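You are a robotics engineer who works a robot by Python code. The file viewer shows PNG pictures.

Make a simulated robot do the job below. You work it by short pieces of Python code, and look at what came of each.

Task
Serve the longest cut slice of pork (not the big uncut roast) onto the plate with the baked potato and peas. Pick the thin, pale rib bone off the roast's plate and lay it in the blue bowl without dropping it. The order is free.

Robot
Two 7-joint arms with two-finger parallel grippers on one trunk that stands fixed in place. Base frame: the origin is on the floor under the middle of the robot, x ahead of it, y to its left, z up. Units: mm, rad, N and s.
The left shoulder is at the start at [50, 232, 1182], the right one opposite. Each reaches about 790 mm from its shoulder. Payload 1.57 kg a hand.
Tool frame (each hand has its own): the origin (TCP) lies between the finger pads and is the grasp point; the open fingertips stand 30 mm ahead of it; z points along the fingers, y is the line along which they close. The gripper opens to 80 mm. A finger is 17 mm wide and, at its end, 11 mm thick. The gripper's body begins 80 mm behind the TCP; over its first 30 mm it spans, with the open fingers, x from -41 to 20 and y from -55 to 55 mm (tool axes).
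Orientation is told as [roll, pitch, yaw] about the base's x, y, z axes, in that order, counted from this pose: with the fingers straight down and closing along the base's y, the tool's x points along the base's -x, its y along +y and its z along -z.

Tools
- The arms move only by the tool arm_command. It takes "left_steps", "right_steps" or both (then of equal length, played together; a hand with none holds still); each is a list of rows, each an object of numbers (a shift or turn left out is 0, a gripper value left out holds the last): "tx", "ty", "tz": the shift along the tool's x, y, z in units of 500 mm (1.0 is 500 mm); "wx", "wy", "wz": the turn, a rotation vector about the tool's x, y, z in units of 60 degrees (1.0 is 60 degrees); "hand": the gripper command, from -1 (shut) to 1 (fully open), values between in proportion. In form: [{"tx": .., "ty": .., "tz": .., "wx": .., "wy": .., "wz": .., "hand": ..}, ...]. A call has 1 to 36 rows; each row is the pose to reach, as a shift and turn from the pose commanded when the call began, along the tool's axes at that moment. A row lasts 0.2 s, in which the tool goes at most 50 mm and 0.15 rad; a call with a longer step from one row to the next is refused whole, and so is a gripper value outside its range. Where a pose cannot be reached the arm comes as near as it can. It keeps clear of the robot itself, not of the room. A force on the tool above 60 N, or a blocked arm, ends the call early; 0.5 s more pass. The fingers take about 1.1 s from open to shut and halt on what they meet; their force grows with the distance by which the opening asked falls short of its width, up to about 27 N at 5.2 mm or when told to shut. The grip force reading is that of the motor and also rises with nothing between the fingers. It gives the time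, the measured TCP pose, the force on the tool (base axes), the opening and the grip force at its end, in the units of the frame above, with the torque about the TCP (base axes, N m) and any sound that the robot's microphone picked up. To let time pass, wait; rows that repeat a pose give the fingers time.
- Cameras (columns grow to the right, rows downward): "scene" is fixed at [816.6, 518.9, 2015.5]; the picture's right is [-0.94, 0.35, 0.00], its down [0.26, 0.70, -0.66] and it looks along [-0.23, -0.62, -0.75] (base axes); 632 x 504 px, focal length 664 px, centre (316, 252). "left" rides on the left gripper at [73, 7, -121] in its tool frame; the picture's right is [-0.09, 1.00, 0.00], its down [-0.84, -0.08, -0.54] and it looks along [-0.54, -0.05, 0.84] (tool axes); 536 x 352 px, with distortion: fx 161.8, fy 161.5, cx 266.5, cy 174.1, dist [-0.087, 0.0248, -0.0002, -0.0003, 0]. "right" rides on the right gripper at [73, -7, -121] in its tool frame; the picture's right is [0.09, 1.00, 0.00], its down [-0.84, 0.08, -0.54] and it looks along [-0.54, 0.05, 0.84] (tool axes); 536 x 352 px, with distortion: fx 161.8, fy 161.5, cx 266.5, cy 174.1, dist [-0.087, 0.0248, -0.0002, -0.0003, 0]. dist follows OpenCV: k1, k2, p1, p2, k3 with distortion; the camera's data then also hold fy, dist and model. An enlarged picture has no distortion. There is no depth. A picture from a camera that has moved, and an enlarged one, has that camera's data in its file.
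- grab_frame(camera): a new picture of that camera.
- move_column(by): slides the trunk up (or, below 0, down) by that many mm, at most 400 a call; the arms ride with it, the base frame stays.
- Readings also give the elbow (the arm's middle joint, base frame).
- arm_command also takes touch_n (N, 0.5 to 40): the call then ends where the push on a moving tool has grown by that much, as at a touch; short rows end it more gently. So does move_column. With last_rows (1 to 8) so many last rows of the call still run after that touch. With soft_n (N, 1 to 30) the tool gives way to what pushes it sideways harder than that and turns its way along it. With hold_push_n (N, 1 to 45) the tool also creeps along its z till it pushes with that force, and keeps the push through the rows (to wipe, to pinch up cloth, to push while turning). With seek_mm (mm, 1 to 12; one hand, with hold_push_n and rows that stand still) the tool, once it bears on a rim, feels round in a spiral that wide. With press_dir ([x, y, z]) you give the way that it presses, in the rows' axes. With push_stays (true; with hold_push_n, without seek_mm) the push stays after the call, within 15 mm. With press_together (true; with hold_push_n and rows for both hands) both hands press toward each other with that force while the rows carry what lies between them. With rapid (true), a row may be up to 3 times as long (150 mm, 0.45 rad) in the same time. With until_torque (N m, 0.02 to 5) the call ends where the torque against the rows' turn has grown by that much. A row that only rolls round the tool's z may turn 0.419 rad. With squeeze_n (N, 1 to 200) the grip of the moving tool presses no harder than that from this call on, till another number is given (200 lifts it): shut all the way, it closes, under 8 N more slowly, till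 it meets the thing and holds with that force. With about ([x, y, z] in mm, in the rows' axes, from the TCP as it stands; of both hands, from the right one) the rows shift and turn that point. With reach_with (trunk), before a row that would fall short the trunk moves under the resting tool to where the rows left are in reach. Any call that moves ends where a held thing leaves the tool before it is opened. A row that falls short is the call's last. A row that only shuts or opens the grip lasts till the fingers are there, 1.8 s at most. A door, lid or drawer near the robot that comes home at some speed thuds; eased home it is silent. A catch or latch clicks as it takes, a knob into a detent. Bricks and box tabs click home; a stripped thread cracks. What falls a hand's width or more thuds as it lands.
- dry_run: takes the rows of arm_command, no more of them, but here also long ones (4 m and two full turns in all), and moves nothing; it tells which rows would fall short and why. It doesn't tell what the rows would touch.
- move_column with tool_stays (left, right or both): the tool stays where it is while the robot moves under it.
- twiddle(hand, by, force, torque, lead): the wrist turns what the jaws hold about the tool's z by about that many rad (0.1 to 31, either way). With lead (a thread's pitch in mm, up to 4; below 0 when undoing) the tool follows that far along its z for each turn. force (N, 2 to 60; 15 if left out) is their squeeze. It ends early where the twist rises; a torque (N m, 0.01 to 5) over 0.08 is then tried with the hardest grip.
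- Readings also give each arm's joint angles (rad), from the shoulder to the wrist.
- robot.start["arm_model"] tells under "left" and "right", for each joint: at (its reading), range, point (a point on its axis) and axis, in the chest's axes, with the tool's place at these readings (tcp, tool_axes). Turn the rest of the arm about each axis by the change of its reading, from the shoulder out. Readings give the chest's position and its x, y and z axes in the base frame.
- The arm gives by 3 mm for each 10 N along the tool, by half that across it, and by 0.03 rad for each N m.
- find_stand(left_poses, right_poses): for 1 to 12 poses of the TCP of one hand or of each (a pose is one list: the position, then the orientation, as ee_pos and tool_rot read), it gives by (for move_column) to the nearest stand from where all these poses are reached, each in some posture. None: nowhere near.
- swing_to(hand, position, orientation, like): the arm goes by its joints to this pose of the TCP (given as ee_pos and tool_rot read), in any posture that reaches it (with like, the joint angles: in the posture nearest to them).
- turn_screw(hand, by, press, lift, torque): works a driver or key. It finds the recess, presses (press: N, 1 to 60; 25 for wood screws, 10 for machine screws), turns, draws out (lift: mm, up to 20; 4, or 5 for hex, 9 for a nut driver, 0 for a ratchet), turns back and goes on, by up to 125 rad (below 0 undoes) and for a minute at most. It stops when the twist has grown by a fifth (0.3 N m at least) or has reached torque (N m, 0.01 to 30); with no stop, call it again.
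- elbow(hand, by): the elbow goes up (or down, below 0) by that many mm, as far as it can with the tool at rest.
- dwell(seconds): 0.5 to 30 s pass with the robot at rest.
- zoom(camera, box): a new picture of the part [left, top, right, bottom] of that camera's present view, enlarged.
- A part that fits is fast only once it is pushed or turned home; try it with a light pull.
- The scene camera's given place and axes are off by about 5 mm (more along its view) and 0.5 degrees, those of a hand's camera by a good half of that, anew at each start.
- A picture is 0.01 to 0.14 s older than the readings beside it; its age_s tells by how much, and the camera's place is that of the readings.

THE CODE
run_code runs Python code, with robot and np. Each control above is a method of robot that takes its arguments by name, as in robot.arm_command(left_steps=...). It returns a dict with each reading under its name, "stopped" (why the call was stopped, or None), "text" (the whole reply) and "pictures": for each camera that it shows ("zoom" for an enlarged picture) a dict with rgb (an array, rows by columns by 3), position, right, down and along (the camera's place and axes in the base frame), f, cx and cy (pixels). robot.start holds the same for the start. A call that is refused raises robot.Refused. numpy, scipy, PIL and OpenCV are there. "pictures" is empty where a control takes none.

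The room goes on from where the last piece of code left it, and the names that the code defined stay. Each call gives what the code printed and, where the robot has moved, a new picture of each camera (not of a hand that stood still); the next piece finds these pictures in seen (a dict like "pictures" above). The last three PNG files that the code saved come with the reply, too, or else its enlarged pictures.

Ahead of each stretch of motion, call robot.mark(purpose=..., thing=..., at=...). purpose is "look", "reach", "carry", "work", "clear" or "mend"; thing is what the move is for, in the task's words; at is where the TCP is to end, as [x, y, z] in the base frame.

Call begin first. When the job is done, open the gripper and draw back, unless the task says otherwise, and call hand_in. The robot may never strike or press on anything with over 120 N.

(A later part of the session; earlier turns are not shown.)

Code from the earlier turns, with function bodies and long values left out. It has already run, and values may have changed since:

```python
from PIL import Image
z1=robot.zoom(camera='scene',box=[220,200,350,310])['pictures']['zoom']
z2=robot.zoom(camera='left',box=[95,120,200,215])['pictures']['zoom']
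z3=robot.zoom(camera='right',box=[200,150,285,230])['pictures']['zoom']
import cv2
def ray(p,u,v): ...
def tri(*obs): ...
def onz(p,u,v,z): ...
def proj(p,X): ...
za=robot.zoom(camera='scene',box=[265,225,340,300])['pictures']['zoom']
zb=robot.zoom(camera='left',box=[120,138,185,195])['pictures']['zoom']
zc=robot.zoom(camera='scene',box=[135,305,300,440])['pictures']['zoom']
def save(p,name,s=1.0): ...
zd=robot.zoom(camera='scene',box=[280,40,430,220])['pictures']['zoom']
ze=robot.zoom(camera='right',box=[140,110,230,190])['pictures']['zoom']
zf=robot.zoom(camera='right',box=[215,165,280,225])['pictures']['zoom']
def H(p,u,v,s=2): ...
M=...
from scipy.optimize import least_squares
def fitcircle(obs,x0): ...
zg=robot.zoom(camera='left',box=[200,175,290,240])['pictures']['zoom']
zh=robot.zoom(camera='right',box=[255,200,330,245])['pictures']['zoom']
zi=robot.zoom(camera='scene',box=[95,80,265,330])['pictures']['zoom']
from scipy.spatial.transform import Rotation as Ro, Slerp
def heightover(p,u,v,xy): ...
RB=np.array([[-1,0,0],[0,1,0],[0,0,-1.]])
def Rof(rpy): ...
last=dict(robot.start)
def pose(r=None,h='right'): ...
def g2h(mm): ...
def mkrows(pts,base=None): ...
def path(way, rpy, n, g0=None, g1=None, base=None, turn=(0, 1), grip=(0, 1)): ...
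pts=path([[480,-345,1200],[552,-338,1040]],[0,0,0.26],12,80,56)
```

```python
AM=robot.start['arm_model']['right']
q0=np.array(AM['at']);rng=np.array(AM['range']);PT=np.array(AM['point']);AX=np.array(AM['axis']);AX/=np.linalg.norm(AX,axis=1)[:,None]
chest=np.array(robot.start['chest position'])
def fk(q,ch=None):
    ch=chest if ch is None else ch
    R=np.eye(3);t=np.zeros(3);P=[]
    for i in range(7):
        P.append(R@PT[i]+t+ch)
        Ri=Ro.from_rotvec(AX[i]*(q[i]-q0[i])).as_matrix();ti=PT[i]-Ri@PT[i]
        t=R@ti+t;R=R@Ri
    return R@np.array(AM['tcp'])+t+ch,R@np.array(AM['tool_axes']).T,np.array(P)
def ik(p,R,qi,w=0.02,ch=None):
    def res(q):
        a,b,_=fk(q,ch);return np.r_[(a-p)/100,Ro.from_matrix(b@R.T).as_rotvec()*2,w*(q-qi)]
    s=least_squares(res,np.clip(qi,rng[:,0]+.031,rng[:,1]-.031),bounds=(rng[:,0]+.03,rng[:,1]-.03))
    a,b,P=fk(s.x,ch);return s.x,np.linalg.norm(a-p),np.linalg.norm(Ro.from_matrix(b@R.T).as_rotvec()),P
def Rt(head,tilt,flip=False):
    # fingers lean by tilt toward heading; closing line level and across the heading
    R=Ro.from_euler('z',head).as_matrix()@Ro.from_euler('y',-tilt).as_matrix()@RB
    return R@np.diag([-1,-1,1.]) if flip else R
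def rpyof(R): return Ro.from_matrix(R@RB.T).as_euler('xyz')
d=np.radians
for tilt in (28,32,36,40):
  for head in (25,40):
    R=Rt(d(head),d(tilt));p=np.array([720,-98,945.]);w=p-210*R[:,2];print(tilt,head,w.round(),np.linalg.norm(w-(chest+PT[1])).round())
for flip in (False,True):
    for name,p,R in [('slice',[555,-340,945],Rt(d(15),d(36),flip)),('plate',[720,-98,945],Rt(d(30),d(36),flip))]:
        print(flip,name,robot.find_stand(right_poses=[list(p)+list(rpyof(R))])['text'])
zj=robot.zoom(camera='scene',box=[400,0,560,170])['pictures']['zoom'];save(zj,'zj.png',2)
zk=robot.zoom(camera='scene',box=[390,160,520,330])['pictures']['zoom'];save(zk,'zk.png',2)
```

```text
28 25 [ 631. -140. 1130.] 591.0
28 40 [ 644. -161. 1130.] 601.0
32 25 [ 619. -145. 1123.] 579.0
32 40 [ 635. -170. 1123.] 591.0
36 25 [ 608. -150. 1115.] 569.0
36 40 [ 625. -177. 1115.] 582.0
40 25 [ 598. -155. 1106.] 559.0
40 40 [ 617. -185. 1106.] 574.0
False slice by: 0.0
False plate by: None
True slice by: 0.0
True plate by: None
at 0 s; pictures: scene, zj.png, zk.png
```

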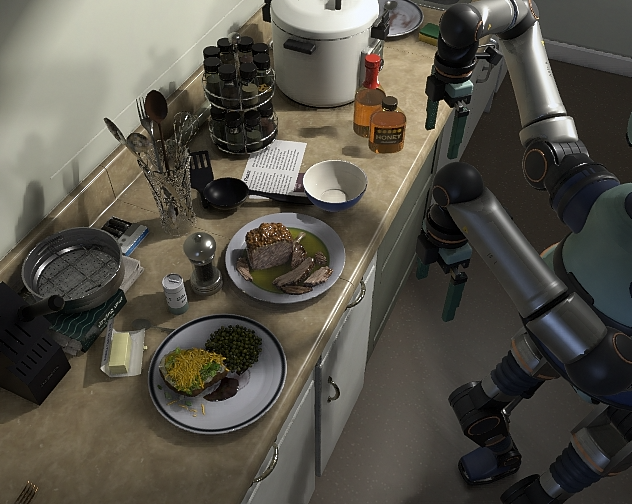

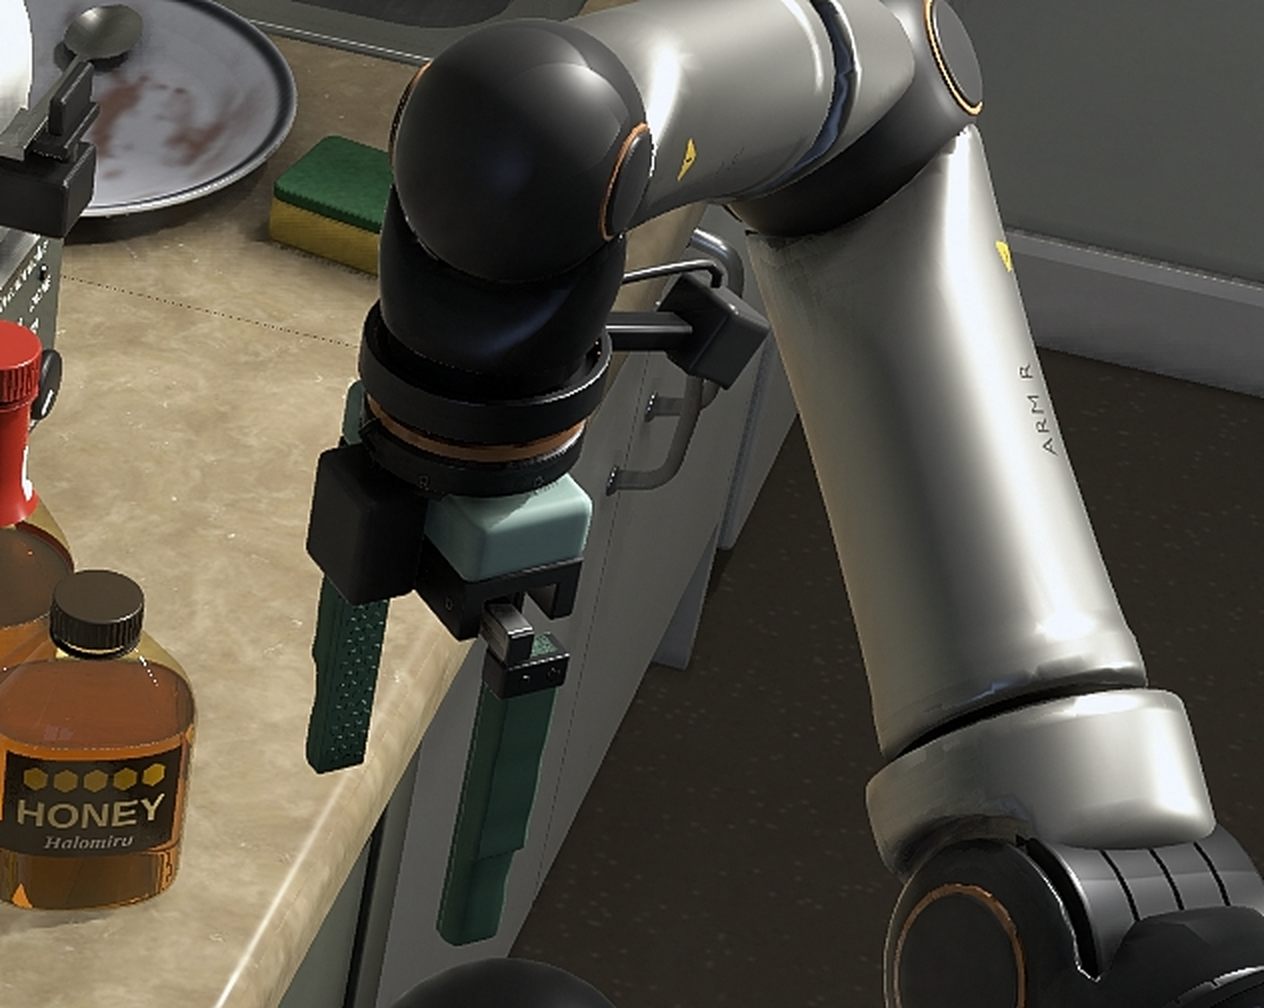

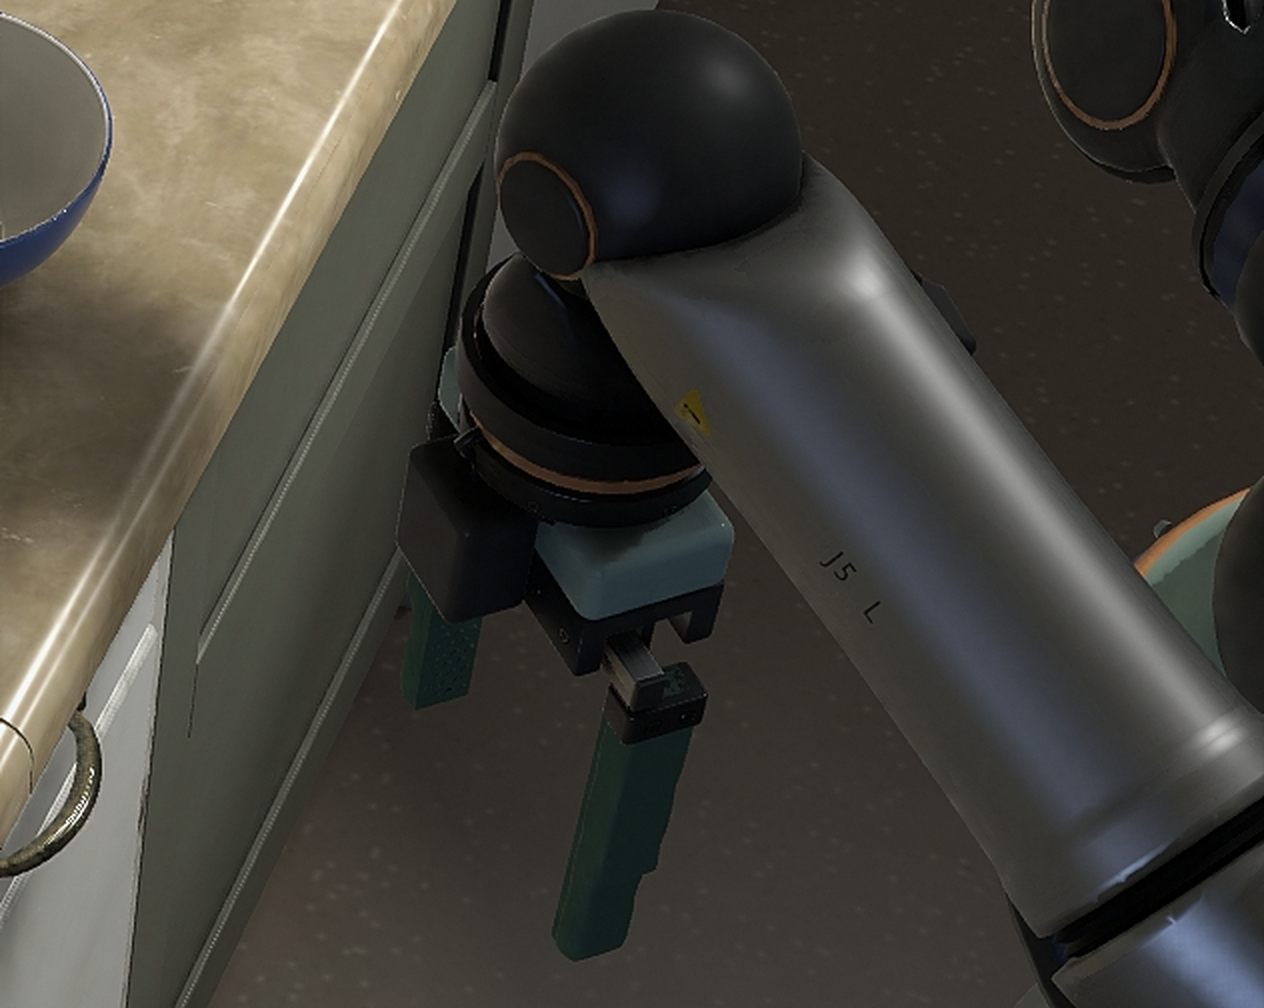

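```python
for flip in (False,True):
  for tilt in (36,42,48,55):
    out=[]
    for p,head in [([720,-98,945],30),([720,-98,945],15),([705,-105,945],35),([720,-98,1020],30)]:
        R=Rt(d(head),d(tilt),flip)
        out.append(robot.find_stand(right_poses=[list(p)+list(rpyof(R))])['text'])
    print(flip,tilt,out)
R=Rt(d(30),d(42));print(robot.dry_run(right_steps=mkrows([([555,-340,1050],Rt(d(15),d(42)),None),([720,-98,1000],R,None),([720,-98,945],R,None)]))['text'])
```

```text
False 36 ['by: None', 'by: None', 'by: None', 'by: None']
False 42 ['by: None', 'by: -100.0', 'by: -100.0', 'by: None']
False 48 ['by: -100.0', 'by: -100.0', 'by: -100.0', 'by: 0.0']
False 55 ['by: -100.0', 'by: -100.0', 'by: -100.0', 'by: 0.0']
True 36 ['by: None', 'by: None', 'by: None', 'by: None']
True 42 ['by: None', 'by: -100.0', 'by: -100.0', 'by: None']
True 48 ['by: -100.0', 'by: -100.0', 'by: -100.0', 'by: 0.0']
True 55 ['by: -100.0', 'by: -100.0', 'by: -100.0', 'by: 0.0']
right hand would fall short: row 2, 3 (row 2: joint 1, 2 at its end (1 is at the shoulder); short by 120.0 mm and 0.105 rad; another posture of the arm reaches the last pose; with reach_with the robot looks for a place from which the rows are in reach)
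at 0 s; pictures: scene
```

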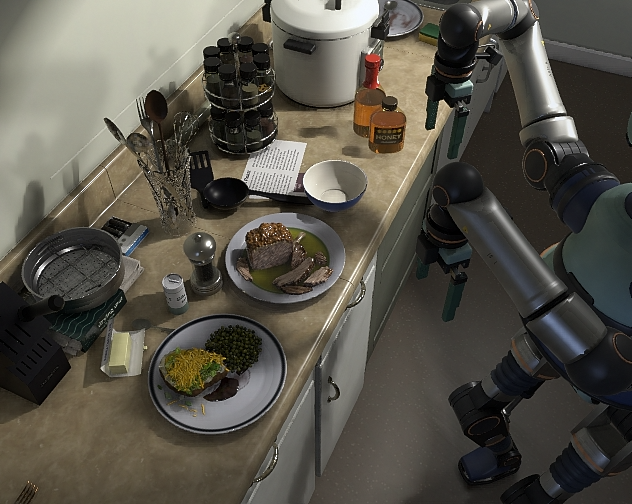

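```python
for q4 in (0.035,0.2,0.4,0.6,0.8,1.0):
    q=q0.copy();q[3]=q4;P=fk(q)[2];print(q4,np.linalg.norm(P[5]-P[1]).round(1))
rs=np.random.default_rng(0)
def sols(p,R,ch,n=40):
    out=[]
    for i in range(n):
        qi=rs.uniform(rng[:,0],rng[:,1]);q,e,a,P=ik(np.array(p,float),R,qi,w=0.001,ch=ch)
        if e<1 and a<0.01: out.append((q,P))
    return out
for flip in (False,True):
    print('flip',flip)
    o=sols([520,-348,1050],Rt(d(15),d(47),flip),chest,60)
    o.sort(key=lambda s:np.abs(s[0]-q0).max())
    for q,P in o[:14]: print(q.round(2),P[3].round(),np.abs(q-q0).max().round(2))
```

```text
0.035 580.2
0.2 580.7
0.4 576.0
0.6 565.5
0.8 549.4
1.0 527.8
flip False
[ 0.51  1.07 -0.18  1.95 -2.05  1.26 -2.94] [ 138. -489. 1064.] 1.34
[ 0.49  1.   -0.12  1.95 -2.08  1.32 -2.97] [ 143. -479. 1048.] 1.37
[ 0.98  1.36 -0.87  1.95 -1.89  0.94 -2.79] [ 121. -518. 1150.] 1.41
[-0.41  2.41 -0.08  1.95 -1.06  0.02 -2.97] [ 155. -431. 1374.] 1.89
[-0.41  2.43 -0.09  1.95 -2.54 -0.01 -1.47] [ 157. -426. 1378.] 1.92
[ 1.89  1.4  -1.89  1.95 -1.82  0.77 -2.72] [ 118. -520. 1198.] 2.42
[ 2.44 -0.05  2.54  1.95 -1.29 -0.84 -2.15] [ 251. -228. 1398.] 2.75
[ 2.44 -0.05  2.54  1.95 -1.29 -0.84 -2.15] [ 251. -228. 1398.] 2.75
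[ 2.2   1.36 -2.23  1.95 -1.8   0.71 -2.7 ] [ 118. -518. 1217.] 2.77
[ 2.2   1.36 -2.24  1.95 -1.8   0.71 -2.7 ] [ 118. -518. 1217.] 2.77
[ 0.99  1.36 -0.89  1.95  1.25 -0.94  0.35] [ 121. -518. 1151.] 2.85
[ 1.23  1.39 -1.16  1.95  1.27 -0.89  0.38] [ 119. -519. 1166.] 2.87
[ 1.43  1.4  -1.38  1.95  1.29 -0.85  0.39] [ 119. -520. 1176.] 2.88
[ 1.46  1.4  -1.41  1.95  1.29 -0.85  0.39] [ 119. -520. 1178.] 2.88
flip True
[-0.41  2.43 -0.09  1.95  0.61  0.01 -1.49] [ 157. -426. 1378.] 1.89
[ 0.69  0.07  0.5   1.95 -2.83  1.96 -0.57] [ 249. -264.  967.] 2.12
[ 0.52  0.51  0.21  1.95 -2.4   1.72 -0.14] [ 193. -381.  971.] 2.35
[-0.5   1.97  0.31  1.95  1.44 -0.47 -2.62] [ 124. -502. 1280.] 2.38
[-0.53  1.94  0.37  1.95  1.42 -0.51 -2.63] [ 123. -505. 1270.] 2.42
[ 2.44 -0.05  2.54  1.95  1.85  0.84 -2.15] [ 251. -228. 1398.] 2.56
[ 2.44 -0.05  2.54  1.95  1.85  0.84 -2.15] [ 251. -228. 1398.] 2.56
[ 1.88  1.4  -1.87  1.95  1.32 -0.78 -2.72] [ 118. -520. 1198.] 2.68
[ 2.19 -0.32  2.23  1.95  2.01  1.19 -2.  ] [ 289. -155. 1337.] 2.72
[ 1.63  1.4  -1.6   1.95  1.3  -0.82 -2.74] [ 118. -520. 1186.] 2.72
[ 2.17  1.37 -2.2   1.95  1.34 -0.71 -2.7 ] [ 118. -518. 1215.] 2.74
[ 0.55  1.15 -0.29  1.95 -2.    1.18  0.25] [ 132. -500. 1086.] 2.74
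[ 0.59  1.2  -0.36  1.95 -1.98  1.13  0.27] [ 129. -505. 1099.] 2.76
[ 2.11 -0.37  2.14  1.95  2.06  1.28 -1.95] [ 296. -142. 1318.] 2.77
at 0 s; pictures: none, as the robot has not moved
```

```python
Rg=Rt(d(15),d(45),True);ppre=np.array([522,-347,1150.])
for seed in ([1.0,1.36,-0.87,1.7,-1.89,0.94,0.35],[0.6,1.2,-0.36,1.7,-1.98,1.13,0.27],[1.3,1.36,-1.2,1.7,-1.89,0.94,0.35]):
    q,e,a,P=ik(ppre,Rg,np.array(seed),w=0.003);print(q.round(2),round(e,2),P[3].round(),P[5].round())
    for s in np.linspace(0,1,7):
        a_,b_,P=fk(q0+s*(q-q0));print('   ',a_.round(),b_[:,2].round(2),P[3].round())
print(rpyof(Rg))
```

```text
[ 1.27  1.24 -0.8   1.85 -1.76  1.31  0.29] 0.0 [ 158. -507. 1163.] [ 379. -385. 1298.]
    [ 254. -324. 1251.] [ 0.  0. -1.] [  36. -473. 1353.]
    [ 287. -368. 1234.] [ 0.17  0.09 -0.98] [  22. -498. 1309.]
    [ 323. -402. 1210.] [ 0.32  0.15 -0.94] [  24. -516. 1263.]
    [ 367. -419. 1183.] [ 0.43  0.18 -0.89] [  42. -526. 1221.]
    [ 417. -415. 1160.] [ 0.52  0.19 -0.83] [  73. -527. 1188.]
    [ 470. -390. 1148.] [ 0.6   0.19 -0.77] [ 113. -521. 1168.]
    [ 522. -347. 1150.] [ 0.68  0.18 -0.71] [ 158. -507. 1163.]
[ 1.    1.08 -0.41  1.85 -1.9   1.5   0.24] 0.0 [ 181. -490. 1120.] [ 379. -385. 1298.]
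    [ 254. -324. 1251.] [ 0.  0. -1.] [  36. -473. 1353.]
    [ 287. -368. 1235.] [ 0.17  0.08 -0.98] [  29. -501. 1305.]
    [ 324. -402. 1211.] [ 0.31  0.13 -0.94] [  36. -519. 1254.]
    [ 367. -419. 1184.] [ 0.42  0.16 -0.89] [  58. -527. 1206.]
    [ 416. -416. 1161.] [ 0.52  0.17 -0.84] [  91. -525. 1166.]
    [ 470. -392. 1148.] [ 0.6   0.18 -0.78] [ 134. -512. 1136.]
    [ 522. -347. 1150.] [ 0.68  0.18 -0.71] [ 181. -490. 1120.]
[ 1.5   1.29 -1.09  1.85 -1.7   1.22  0.31] 0.0 [ 149. -511. 1184.] [ 379. -385. 1298.]
    [ 254. -324. 1251.] [ 0.  0. -1.] [  36. -473. 1353.]
    [ 286. -370. 1234.] [ 0.18  0.1  -0.98] [  17. -497. 1309.]
    [ 322. -405. 1208.] [ 0.32  0.17 -0.93] [  16. -515. 1263.]
    [ 366. -421. 1179.] [ 0.44  0.2  -0.88] [  33. -525. 1223.]
    [ 418. -414. 1156.] [ 0.53  0.22 -0.82] [  65. -528. 1193.]
    [ 472. -388. 1146.] [ 0.6   0.21 -0.77] [ 106. -523. 1180.]
    [ 522. -347. 1150.] [ 0.68  0.18 -0.71] [ 149. -511. 1184.]
[ 0.          0.78539816 -2.87979327]
at 0 s; pictures: none, as the robot has not moved
```

```python
robot.mark(purpose='reach',thing='longest cut slice of pork',at=[540,-343,948])
last=robot.swing_to(hand='right',position=[522,-347,1150],orientation=[float(x) for x in rpyof(Rg)],like=[1.27,1.24,-0.8,1.85,-1.76,1.31,0.29])
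print(last['text'])
A0=robot.grab_frame(camera='right')['pictures']['right']
c=proj(A0,[545,-385,925]);print(c)
A1=robot.zoom(camera='right',box=[int(c[0]-75),int(c[1]-55),int(c[0]+75),int(c[1]+55)])['pictures']['zoom'];save(A1,'A1.png',2)
print(robot.dry_run(right_steps=mkrows([([540,-343,948],Rg,None),([540,-343,1030],Rg,None),([709,-110,1000],Rt(d(30),d(45),True),None),([709,-110,945],Rt(d(30),d(45),True),None)]))['text'])
```

```text
clock: 3.7
left_ee_pos: [409.9, -29.0, 1201.8]
left_tool_rot: [0.0, 0.0, 0.001]
left_force: [0.4, 0.1, -0.7]
left_torque: [0.0, 0.04, 0.0]
left_finger_gap: 80.0
left_grasp_force: 0.0
left_joint angles: [1.957, 0.024, -1.307, 1.218, 1.862, -1.943, 1.302]
left_elbow: [322.0, 220.1, 1302.1]
right_ee_pos: [522.2, -346.9, 1149.4]
right_tool_rot: [0.007, 0.787, -2.875]
right_force: [-0.7, -0.7, 0.1]
right_torque: [-0.02, -0.02, 0.0]
right_finger_gap: 80.0
right_grasp_force: 0.1
right_joint angles: [1.216, 1.237, -0.754, 1.861, -1.782, 1.311, 0.29]
right_elbow: [158.3, -505.4, 1163.5]
trunk travel left (down, up): [-350.0, 93.0]
chest position: [-0.2, -0.7, 1186.6]
chest axes: [[1.0, 0.0, 0.0], [0.0, 1.0, 0.0001], [0.0, -0.0001, 1.0]]
[278.6338783  189.11137782]
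every row is in reach
at 4 s; pictures: scene, right, A1.png
```

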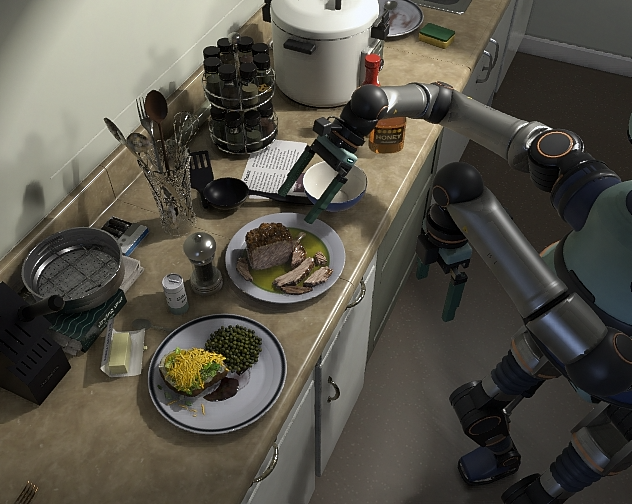

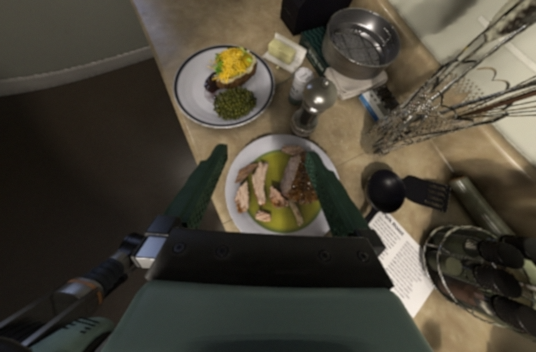

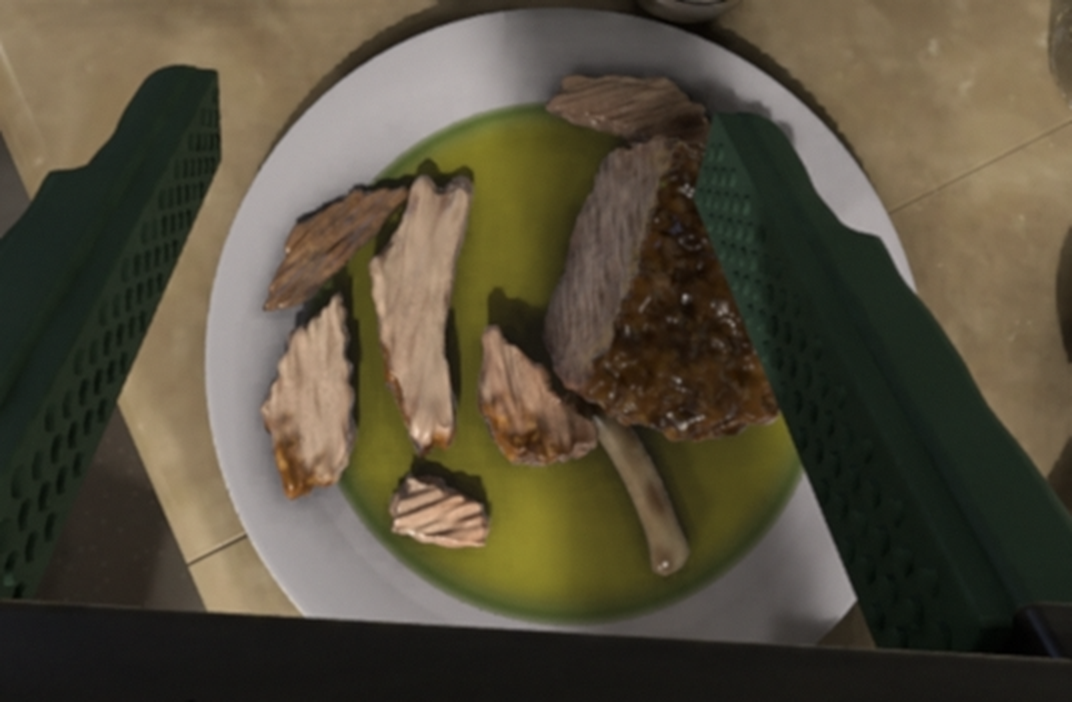

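```python
from PIL import ImageDraw
def ortho(p,z,xr,yr,s=6,name=None,polys=(),grid=10):
    # up = +x, left = +y
    xs=np.arange(xr[1],xr[0],-1/s);ys=np.arange(yr[1],yr[0],-1/s)
    Y,X=np.meshgrid(ys,xs);Q=np.stack([X,Y,np.full_like(X,z)],-1)-p['position']
    zz=Q@p['along'];u=p['cx']+p['f']*(Q@p['right'])/zz;v=p['cy']+p.get('fy',p['f'])*(Q@p['down'])/zz
    im=Image.fromarray(cv2.remap(p['rgb'],u.astype('f4'),v.astype('f4'),cv2.INTER_CUBIC));dr=ImageDraw.Draw(im)
    f=lambda x,y:((yr[1]-y)*s,(xr[1]-x)*s)
    for x in range(int(np.ceil(xr[0]/grid)*grid),xr[1],grid):
        dr.text((2,f(x,0)[1]-5),str(x),fill='cyan')
        for y in range(int(np.ceil(yr[0]/grid)*grid),yr[1],grid):
            a,b=f(x,y);dr.ellipse([a-1,b-1,a+1,b+1],fill='cyan')
    for y in range(int(np.ceil(yr[0]/grid)*grid),yr[1],grid): dr.text((f(0,y)[0]-12,2),str(y),fill='cyan')
    for pl,col in polys: dr.line([f(*q[:2]) for q in list(pl)+[pl[0]]],fill=col,width=1)
    if name: im.save(name)
    return im
c=proj(A0,[545,-345,930])
A2=robot.zoom(camera='right',box=[int(c[0]-45),int(c[1]-32),int(c[0]+45),int(c[1]+32)])['pictures']['zoom'];save(A2,'A2.png',2)
ortho(A2,935,(455,625),(-410,-270),7,'o1.png')
for k,a in {'endB1':(470,178),'endB2':(420,178),'brown tip':(266,308),'chunk tip':(493,327),'s2 low':(337,295),'s2 orange':(292,497),'bone end':(667,562),'chunk top':(594,425)}.items():
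    print(k,tri(H(A1,*a),M[k][1],M[k][2]),tri(H(A1,*a),M[k][2]))
```

```text
endB1 (array([ 595.6, -341.2,  928.5]), [1.5, 2.7, 1.7]) (array([ 596.8, -341.1,  929.1]), [0.8, 0.8])
endB2 (array([ 590.9, -323.6,  931. ]), [1.3, 1.5, 2.0]) (array([ 588.3, -324.3,  936.6]), [0.5, 0.5])
brown tip (array([ 525.9, -287.5,  929.7]), [0.8, 1.3, 1.5]) (array([ 525.4, -288.1,  932.6]), [0.7, 0.7])
chunk tip (array([ 545.7, -365.9,  937.6]), [1.7, 1.8, 2.2]) (array([ 543.9, -366.1,  943. ]), [1.0, 1.0])
s2 low (array([ 538.8, -309.7,  932.8]), [1.4, 1.6, 2.0]) (array([ 537.4, -310.4,  937.3]), [0.9, 0.9])
s2 orange (array([ 468.4, -320.6,  934.7]), [1.2, 1.4, 1.7]) (array([ 467.4, -321.4,  938.8]), [0.2, 0.2])
bone end (array([ 487.5, -451.9,  922.2]), [1.7, 2.0, 1.9]) (array([ 487.6, -451.4,  925.3]), [1.3, 1.3])
chunk top (array([ 521.6, -409. ,  950.2]), [0.9, 2.1, 1.4]) (array([ 522.2, -408.8,  951.7]), [0.3, 0.3])
at 4 s; pictures: A2.png, o1.png
```

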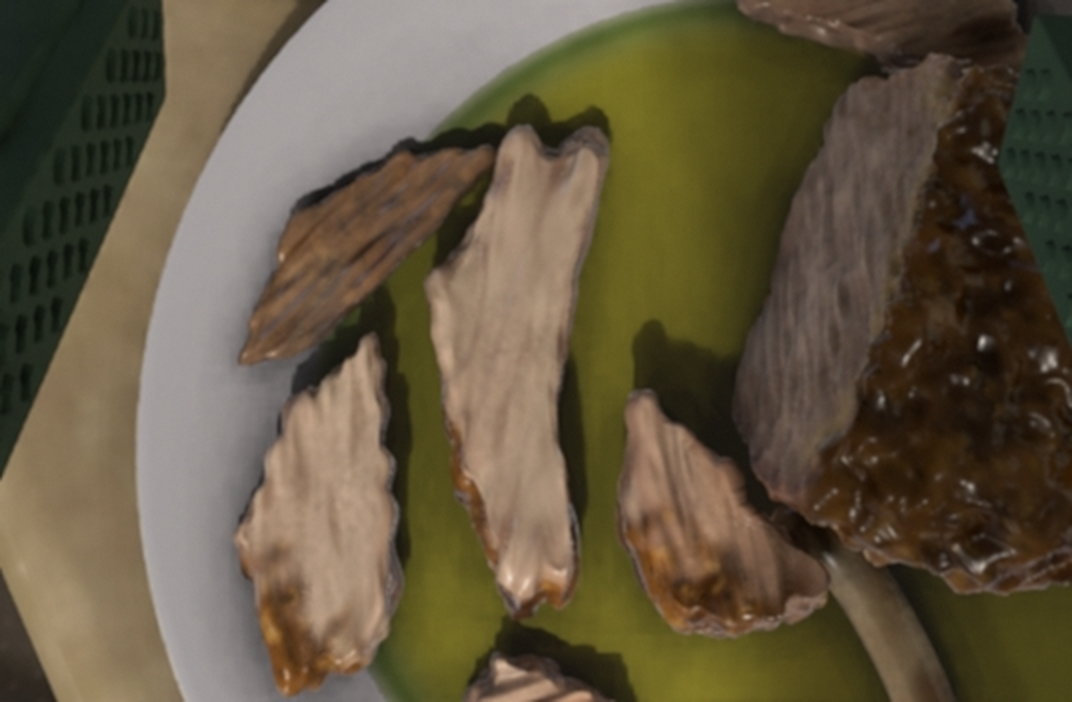

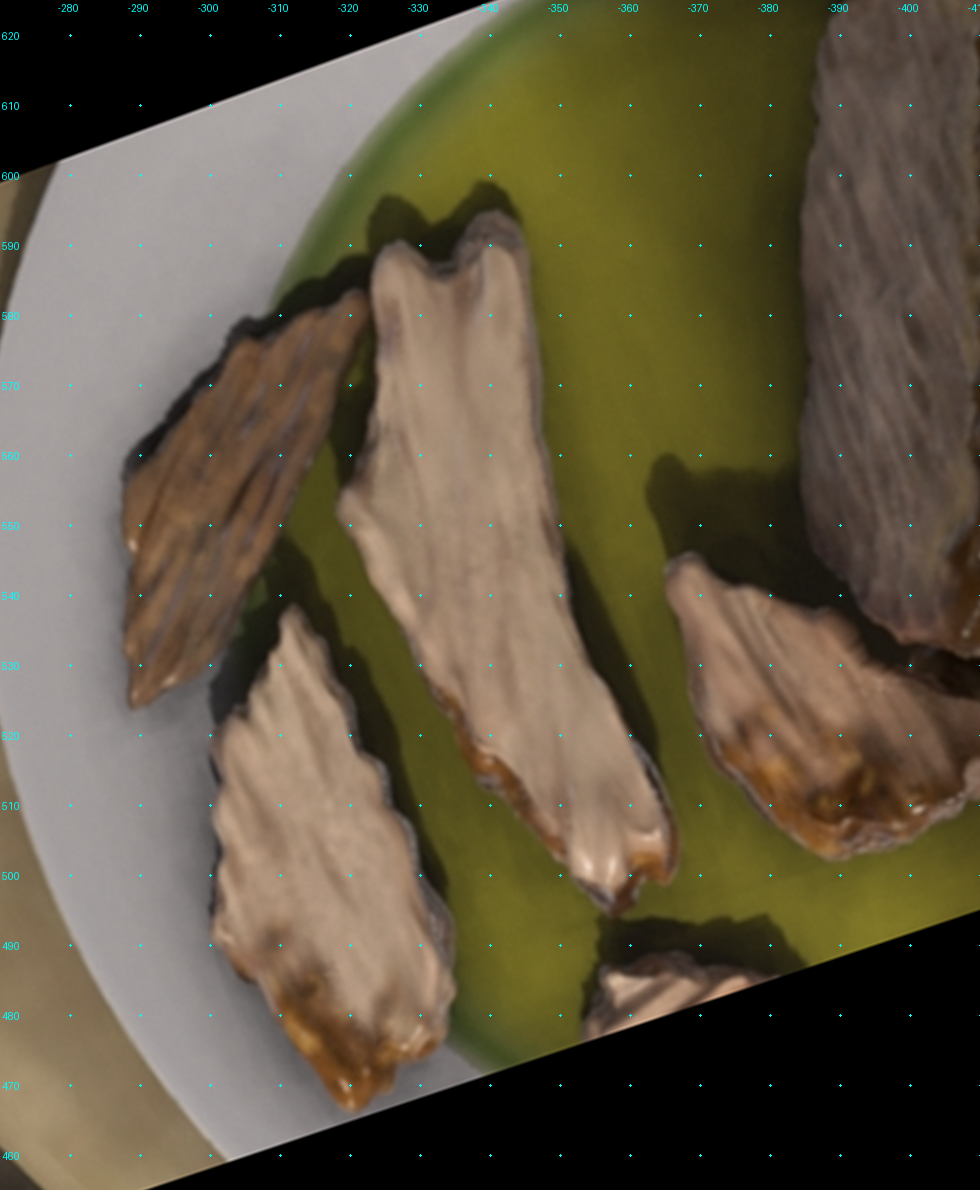

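```python
pT,RT=pose()
def ontoolx(p,u,v,x,ps=None):
    pT,RT=ps or pose()
    o,dd=ray(p,u,v);o=RT.T@(o-pT);dd=RT.T@dd;return (o+dd*(x-o[0])/dd[0]).round(1)
for q in [(217,70),(180,66),(155,75),(130,103),(90,165),(50,172),(0,240),(715,113),(760,115),(785,135),(812,180),(845,228),(880,238),(915,290)]:
    print(q,ontoolx(*H(A1,*q),8.5))
for q in [(220,160),(695,195)]: print(q,ontoolx(*H(A1,*q),-8.5))
zl=robot.zoom(camera='left',box=[145,145,190,185])['pictures']['zoom'];save(zl,'zl.png',2)
zm=robot.zoom(camera='scene',box=[268,248,338,300])['pictures']['zoom'];save(zm,'zm.png',2)
zn=robot.zoom(camera='scene',box=[270,140,370,230])['pictures']['zoom'];save(zn,'zn.png',2)
```

```text
(217, 70) [  8.5 -39.5  27. ]
(180, 66) [  8.5 -45.4  27.4]
(155, 75) [  8.5 -48.3  23.1]
(130, 103) [  8.5 -49.1  12.4]
(90, 165) [  8.5 -48.9  -6.9]
(50, 172) [  8.5 -53.1  -9.6]
(0, 240) [  8.5 -53.2 -25.9]
(715, 113) [ 8.5 40.8 26.8]
(760, 115) [ 8.5 48.5 27.6]
(785, 135) [ 8.5 50.7 20.6]
(812, 180) [ 8.5 50.5  5.7]
(845, 228) [ 8.5 51.  -7.6]
(880, 238) [ 8.5 55.1 -9.5]
(915, 290) [  8.5  55.1 -21.6]
(220, 160) [ -8.5 -40.   28.7]
(695, 195) [-8.5 41.9 29.9]
at 4 s; pictures: zl.png, zm.png, zn.png
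```

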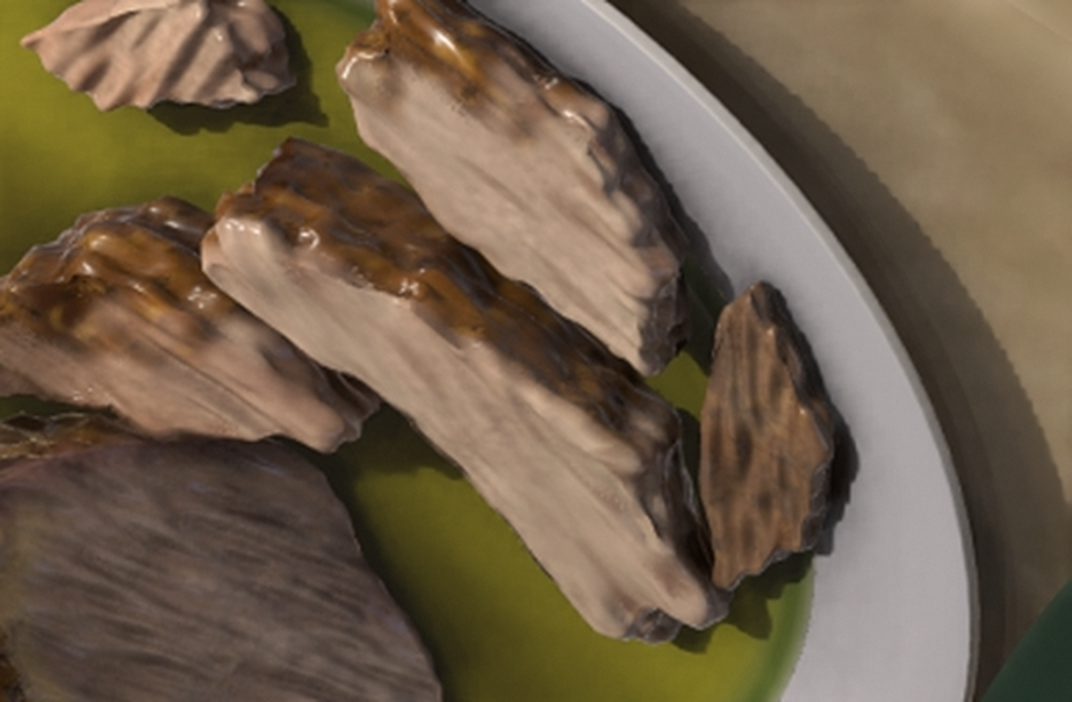

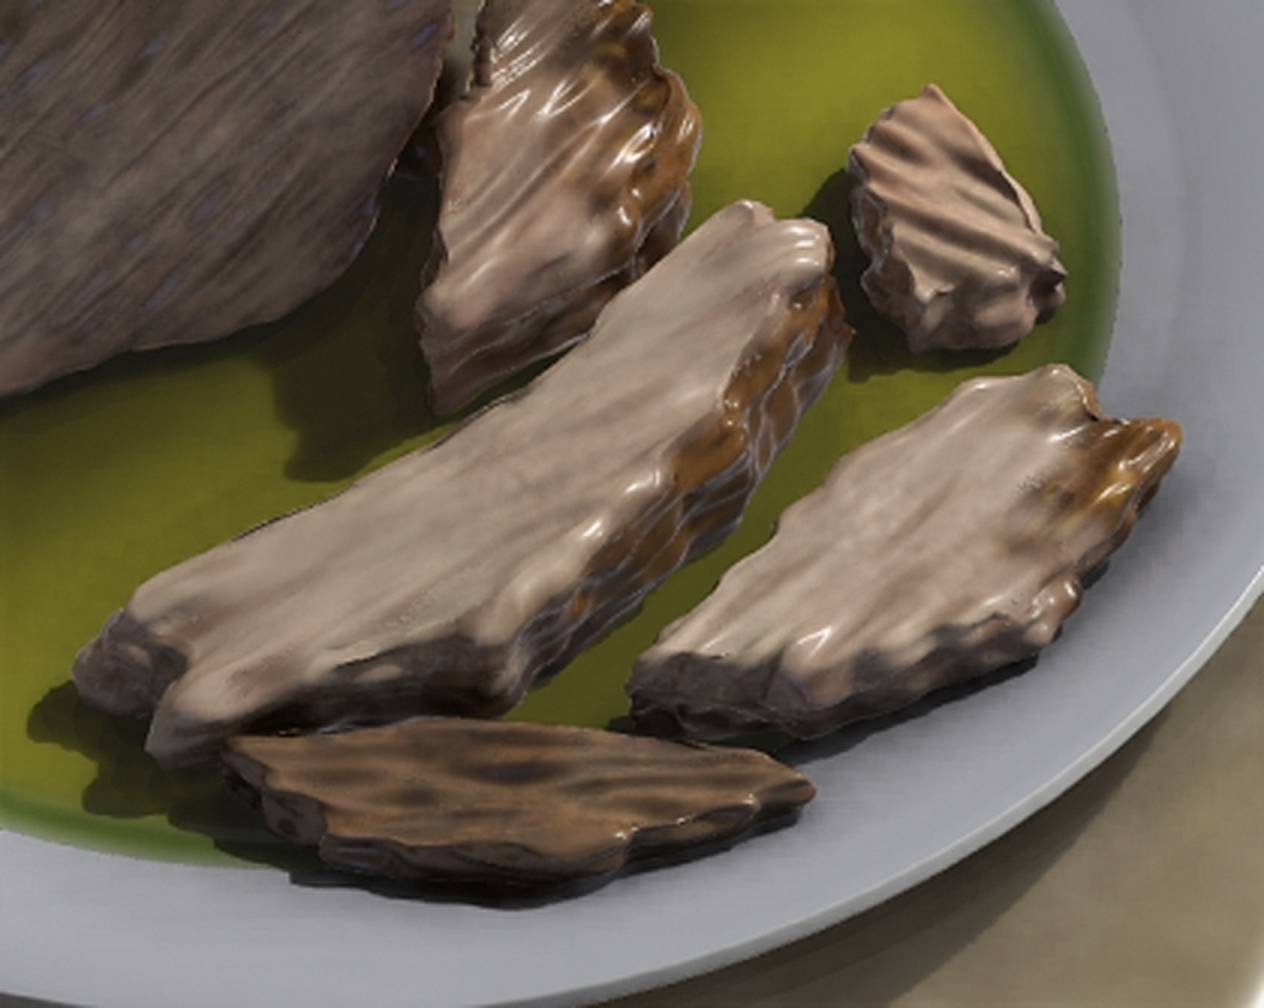

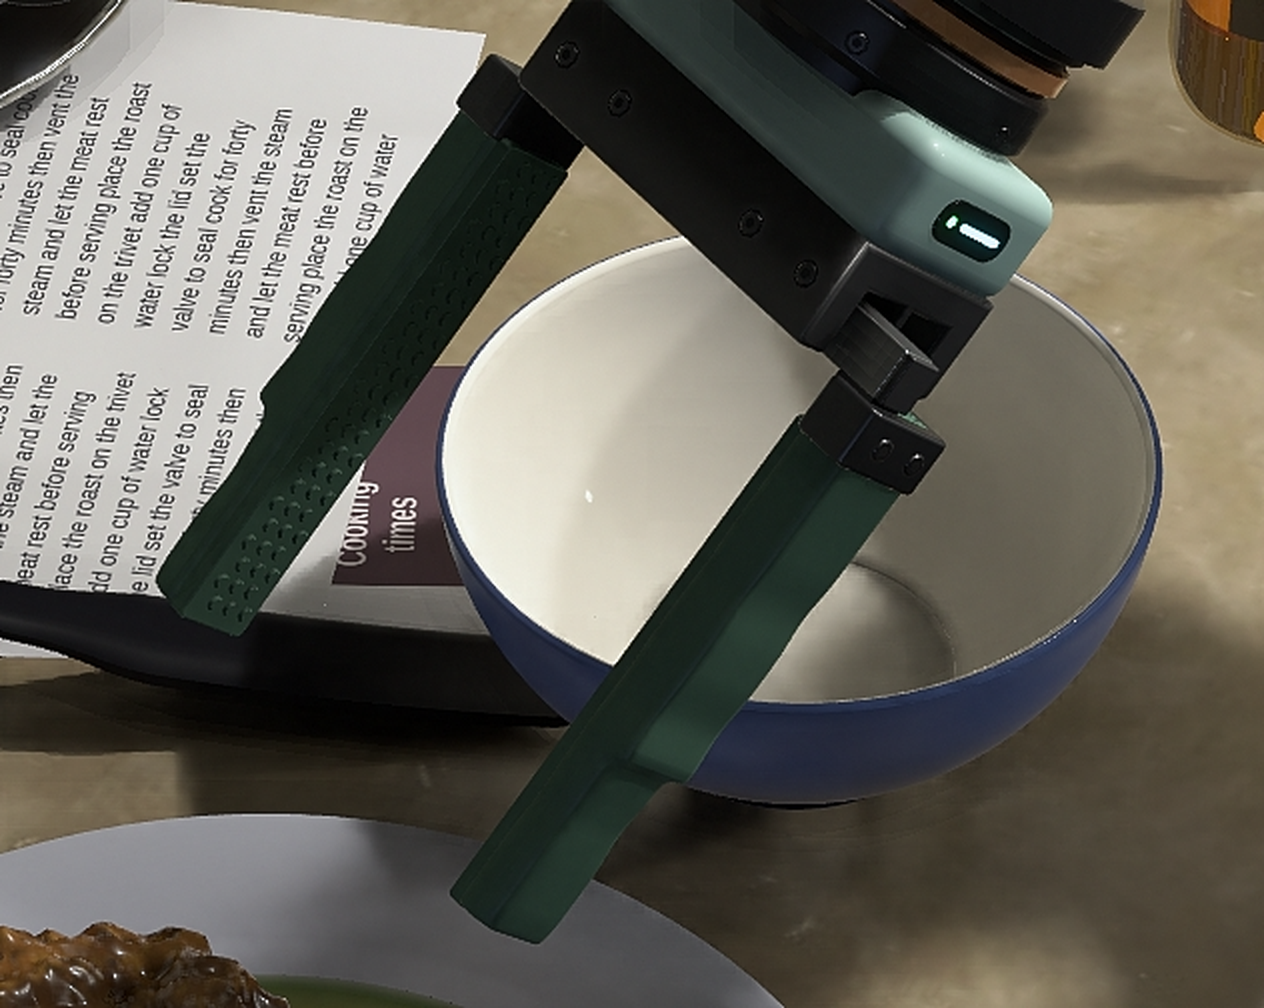

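```python
print(tri(H(A2,432,287),H(zl,632,462),H(zm,500,640)),tri(H(A2,432,287),H(zl,632,462)))
print(tri(H(A2,510,572),H(zl,235,225),H(zm,805,235)),tri(H(A2,510,572),H(zl,235,225)))
print(tri(H(A2,372,340),H(zl,648,368),H(zm,645,660)),tri(H(A2,372,340),H(zl,648,368)))
print(tri(H(A2,640,395),H(zl,332,447),H(zm,430,315)),tri(H(A2,640,395),H(zl,332,447)))
print('bottom near',tri(H(A2,517,615),H(zl,292,142),H(zm,850,330)))
def foot(c,head,gap,a0=-14,a1=12,th=10.5):
    h=np.array([np.cos(head),np.sin(head)]);n=np.array([-h[1],h[0]]);c=np.array(c[:2],float);o=[]
    for s in (1,-1):
        o.append(([c+h*a+n*s*b for a,b in ((a0,gap/2),(a1,gap/2),(a1,gap/2+th),(a0,gap/2+th))],'red'))
    return o
ortho(A2,937,(480,605),(-395,-280),8,'o1.png',foot([535,-340.5],d(26),27))
```

```text
(array([ 551. , -317.1,  933.2]), [2.7, 3.0, 4.8]) (array([ 552.9, -319.2,  933.5]), [1.3, 1.3])
(array([ 499.4, -352.2,  944.7]), [2.9, 1.5, 3.9]) (array([ 501.1, -354. ,  944.4]), [0.9, 0.9])
(array([ 536. , -309.5,  930.5]), [2.8, 2.0, 4.5]) (array([ 538.2, -311.5,  929.7]), [0.4, 0.4])
(array([ 542.9, -364.4,  935.9]), [2.9, 2.3, 4.7]) (array([ 544.9, -366.8,  935.4]), [0.7, 0.7])
bottom near (array([ 493.7, -355.6,  922. ]), [3.0, 2.5, 5.0])
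at 4 s; pictures: o1.png
```

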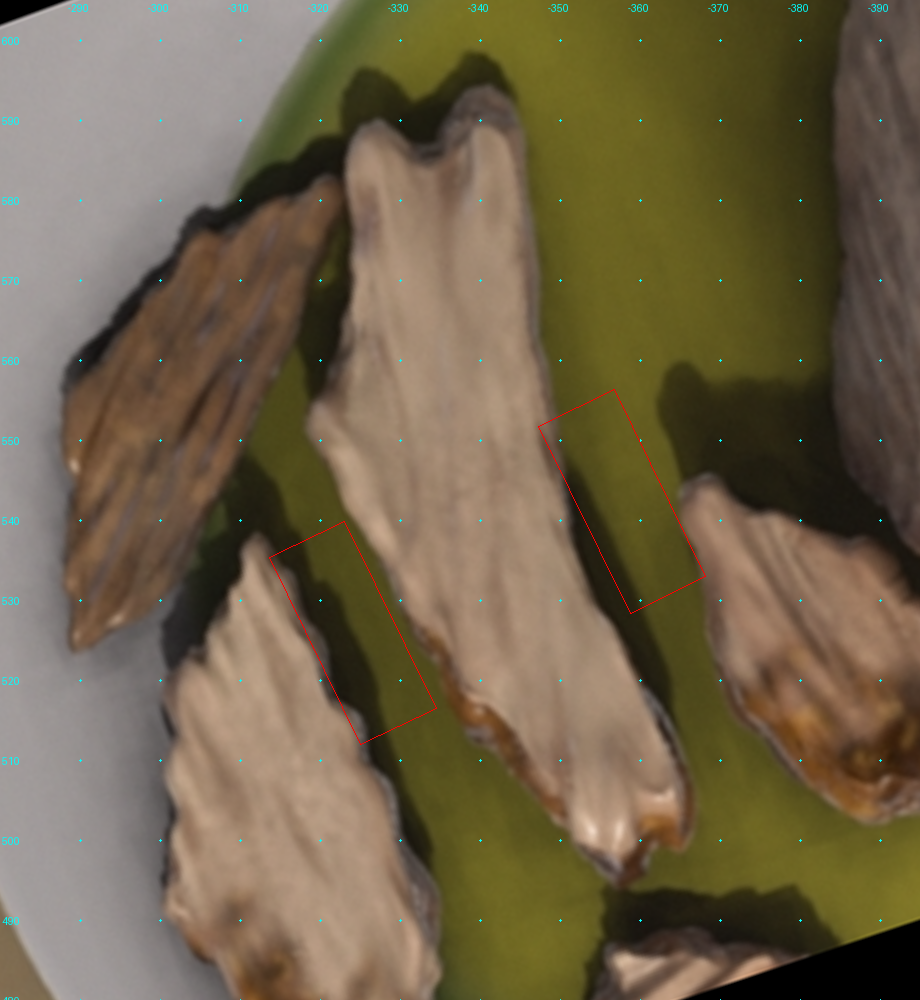

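```python
def tcp_for_corner(c,R): return np.array(c,float)-30*R[:,2]+8.5*R[:,0]
Rg=Rt(d(25),d(45),True)
tg=tcp_for_corner([534,-341,922],Rg);print(tg)
def go(way,R,n,g0=None,g1=None,hold=0,pk={},**kw):
    global last
    pts=path(way,rpyof(R),n,g0,g1,**pk);pts+=[pts[-1]]*hold
    last=robot.arm_command(right_steps=mkrows(pts),**kw);show();return last
def show():
    print('stopped:',last['stopped']);print('\n'.join(l for l in last['text'].split('\n') if not l.startswith(('left','chest axes','trunk'))))
robot.mark(purpose='reach',thing='longest cut slice of pork',at=[float(x) for x in tg])
go([tg+[0,0,30]],Rg,9,80,27,pk=dict(grip=(0,0.7)))
B0=robot.grab_frame(camera='right')['pictures']['right'];Bp=pose()
c=proj(B0,[540,-345,935])
B1=robot.zoom(camera='right',box=[int(c[0]-60),int(c[1]-50),int(c[0]+60),int(c[1]+50)])['pictures']['zoom'];save(B1,'B1.png',2)
ortho(B1,936,(480,605),(-395,-280),8,'o1.png',foot([534,-341],d(25),27))
```

```text
[ 520.22158779 -347.42497913  949.22361108]
stopped: None
clock: 6.0
right_ee_pos: [520.0, -346.5, 980.8]
right_tool_rot: [-0.007, 0.786, -2.713]
right_force: [-0.3, -0.9, -0.7]
right_torque: [0.0, 0.0, 0.01]
right_finger_gap: 26.4
right_grasp_force: 0.0
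right_joint angles: [0.798, 1.333, -0.876, 1.834, -1.752, 0.766, 0.014]
right_elbow: [119.0, -513.8, 1139.9]
right joints allow a turn about the tool's z of: [2.967, -2.967]
chest position: [-0.2, -0.6, 1186.6]
at 6 s; pictures: scene, right, B1.png, o1.png
```

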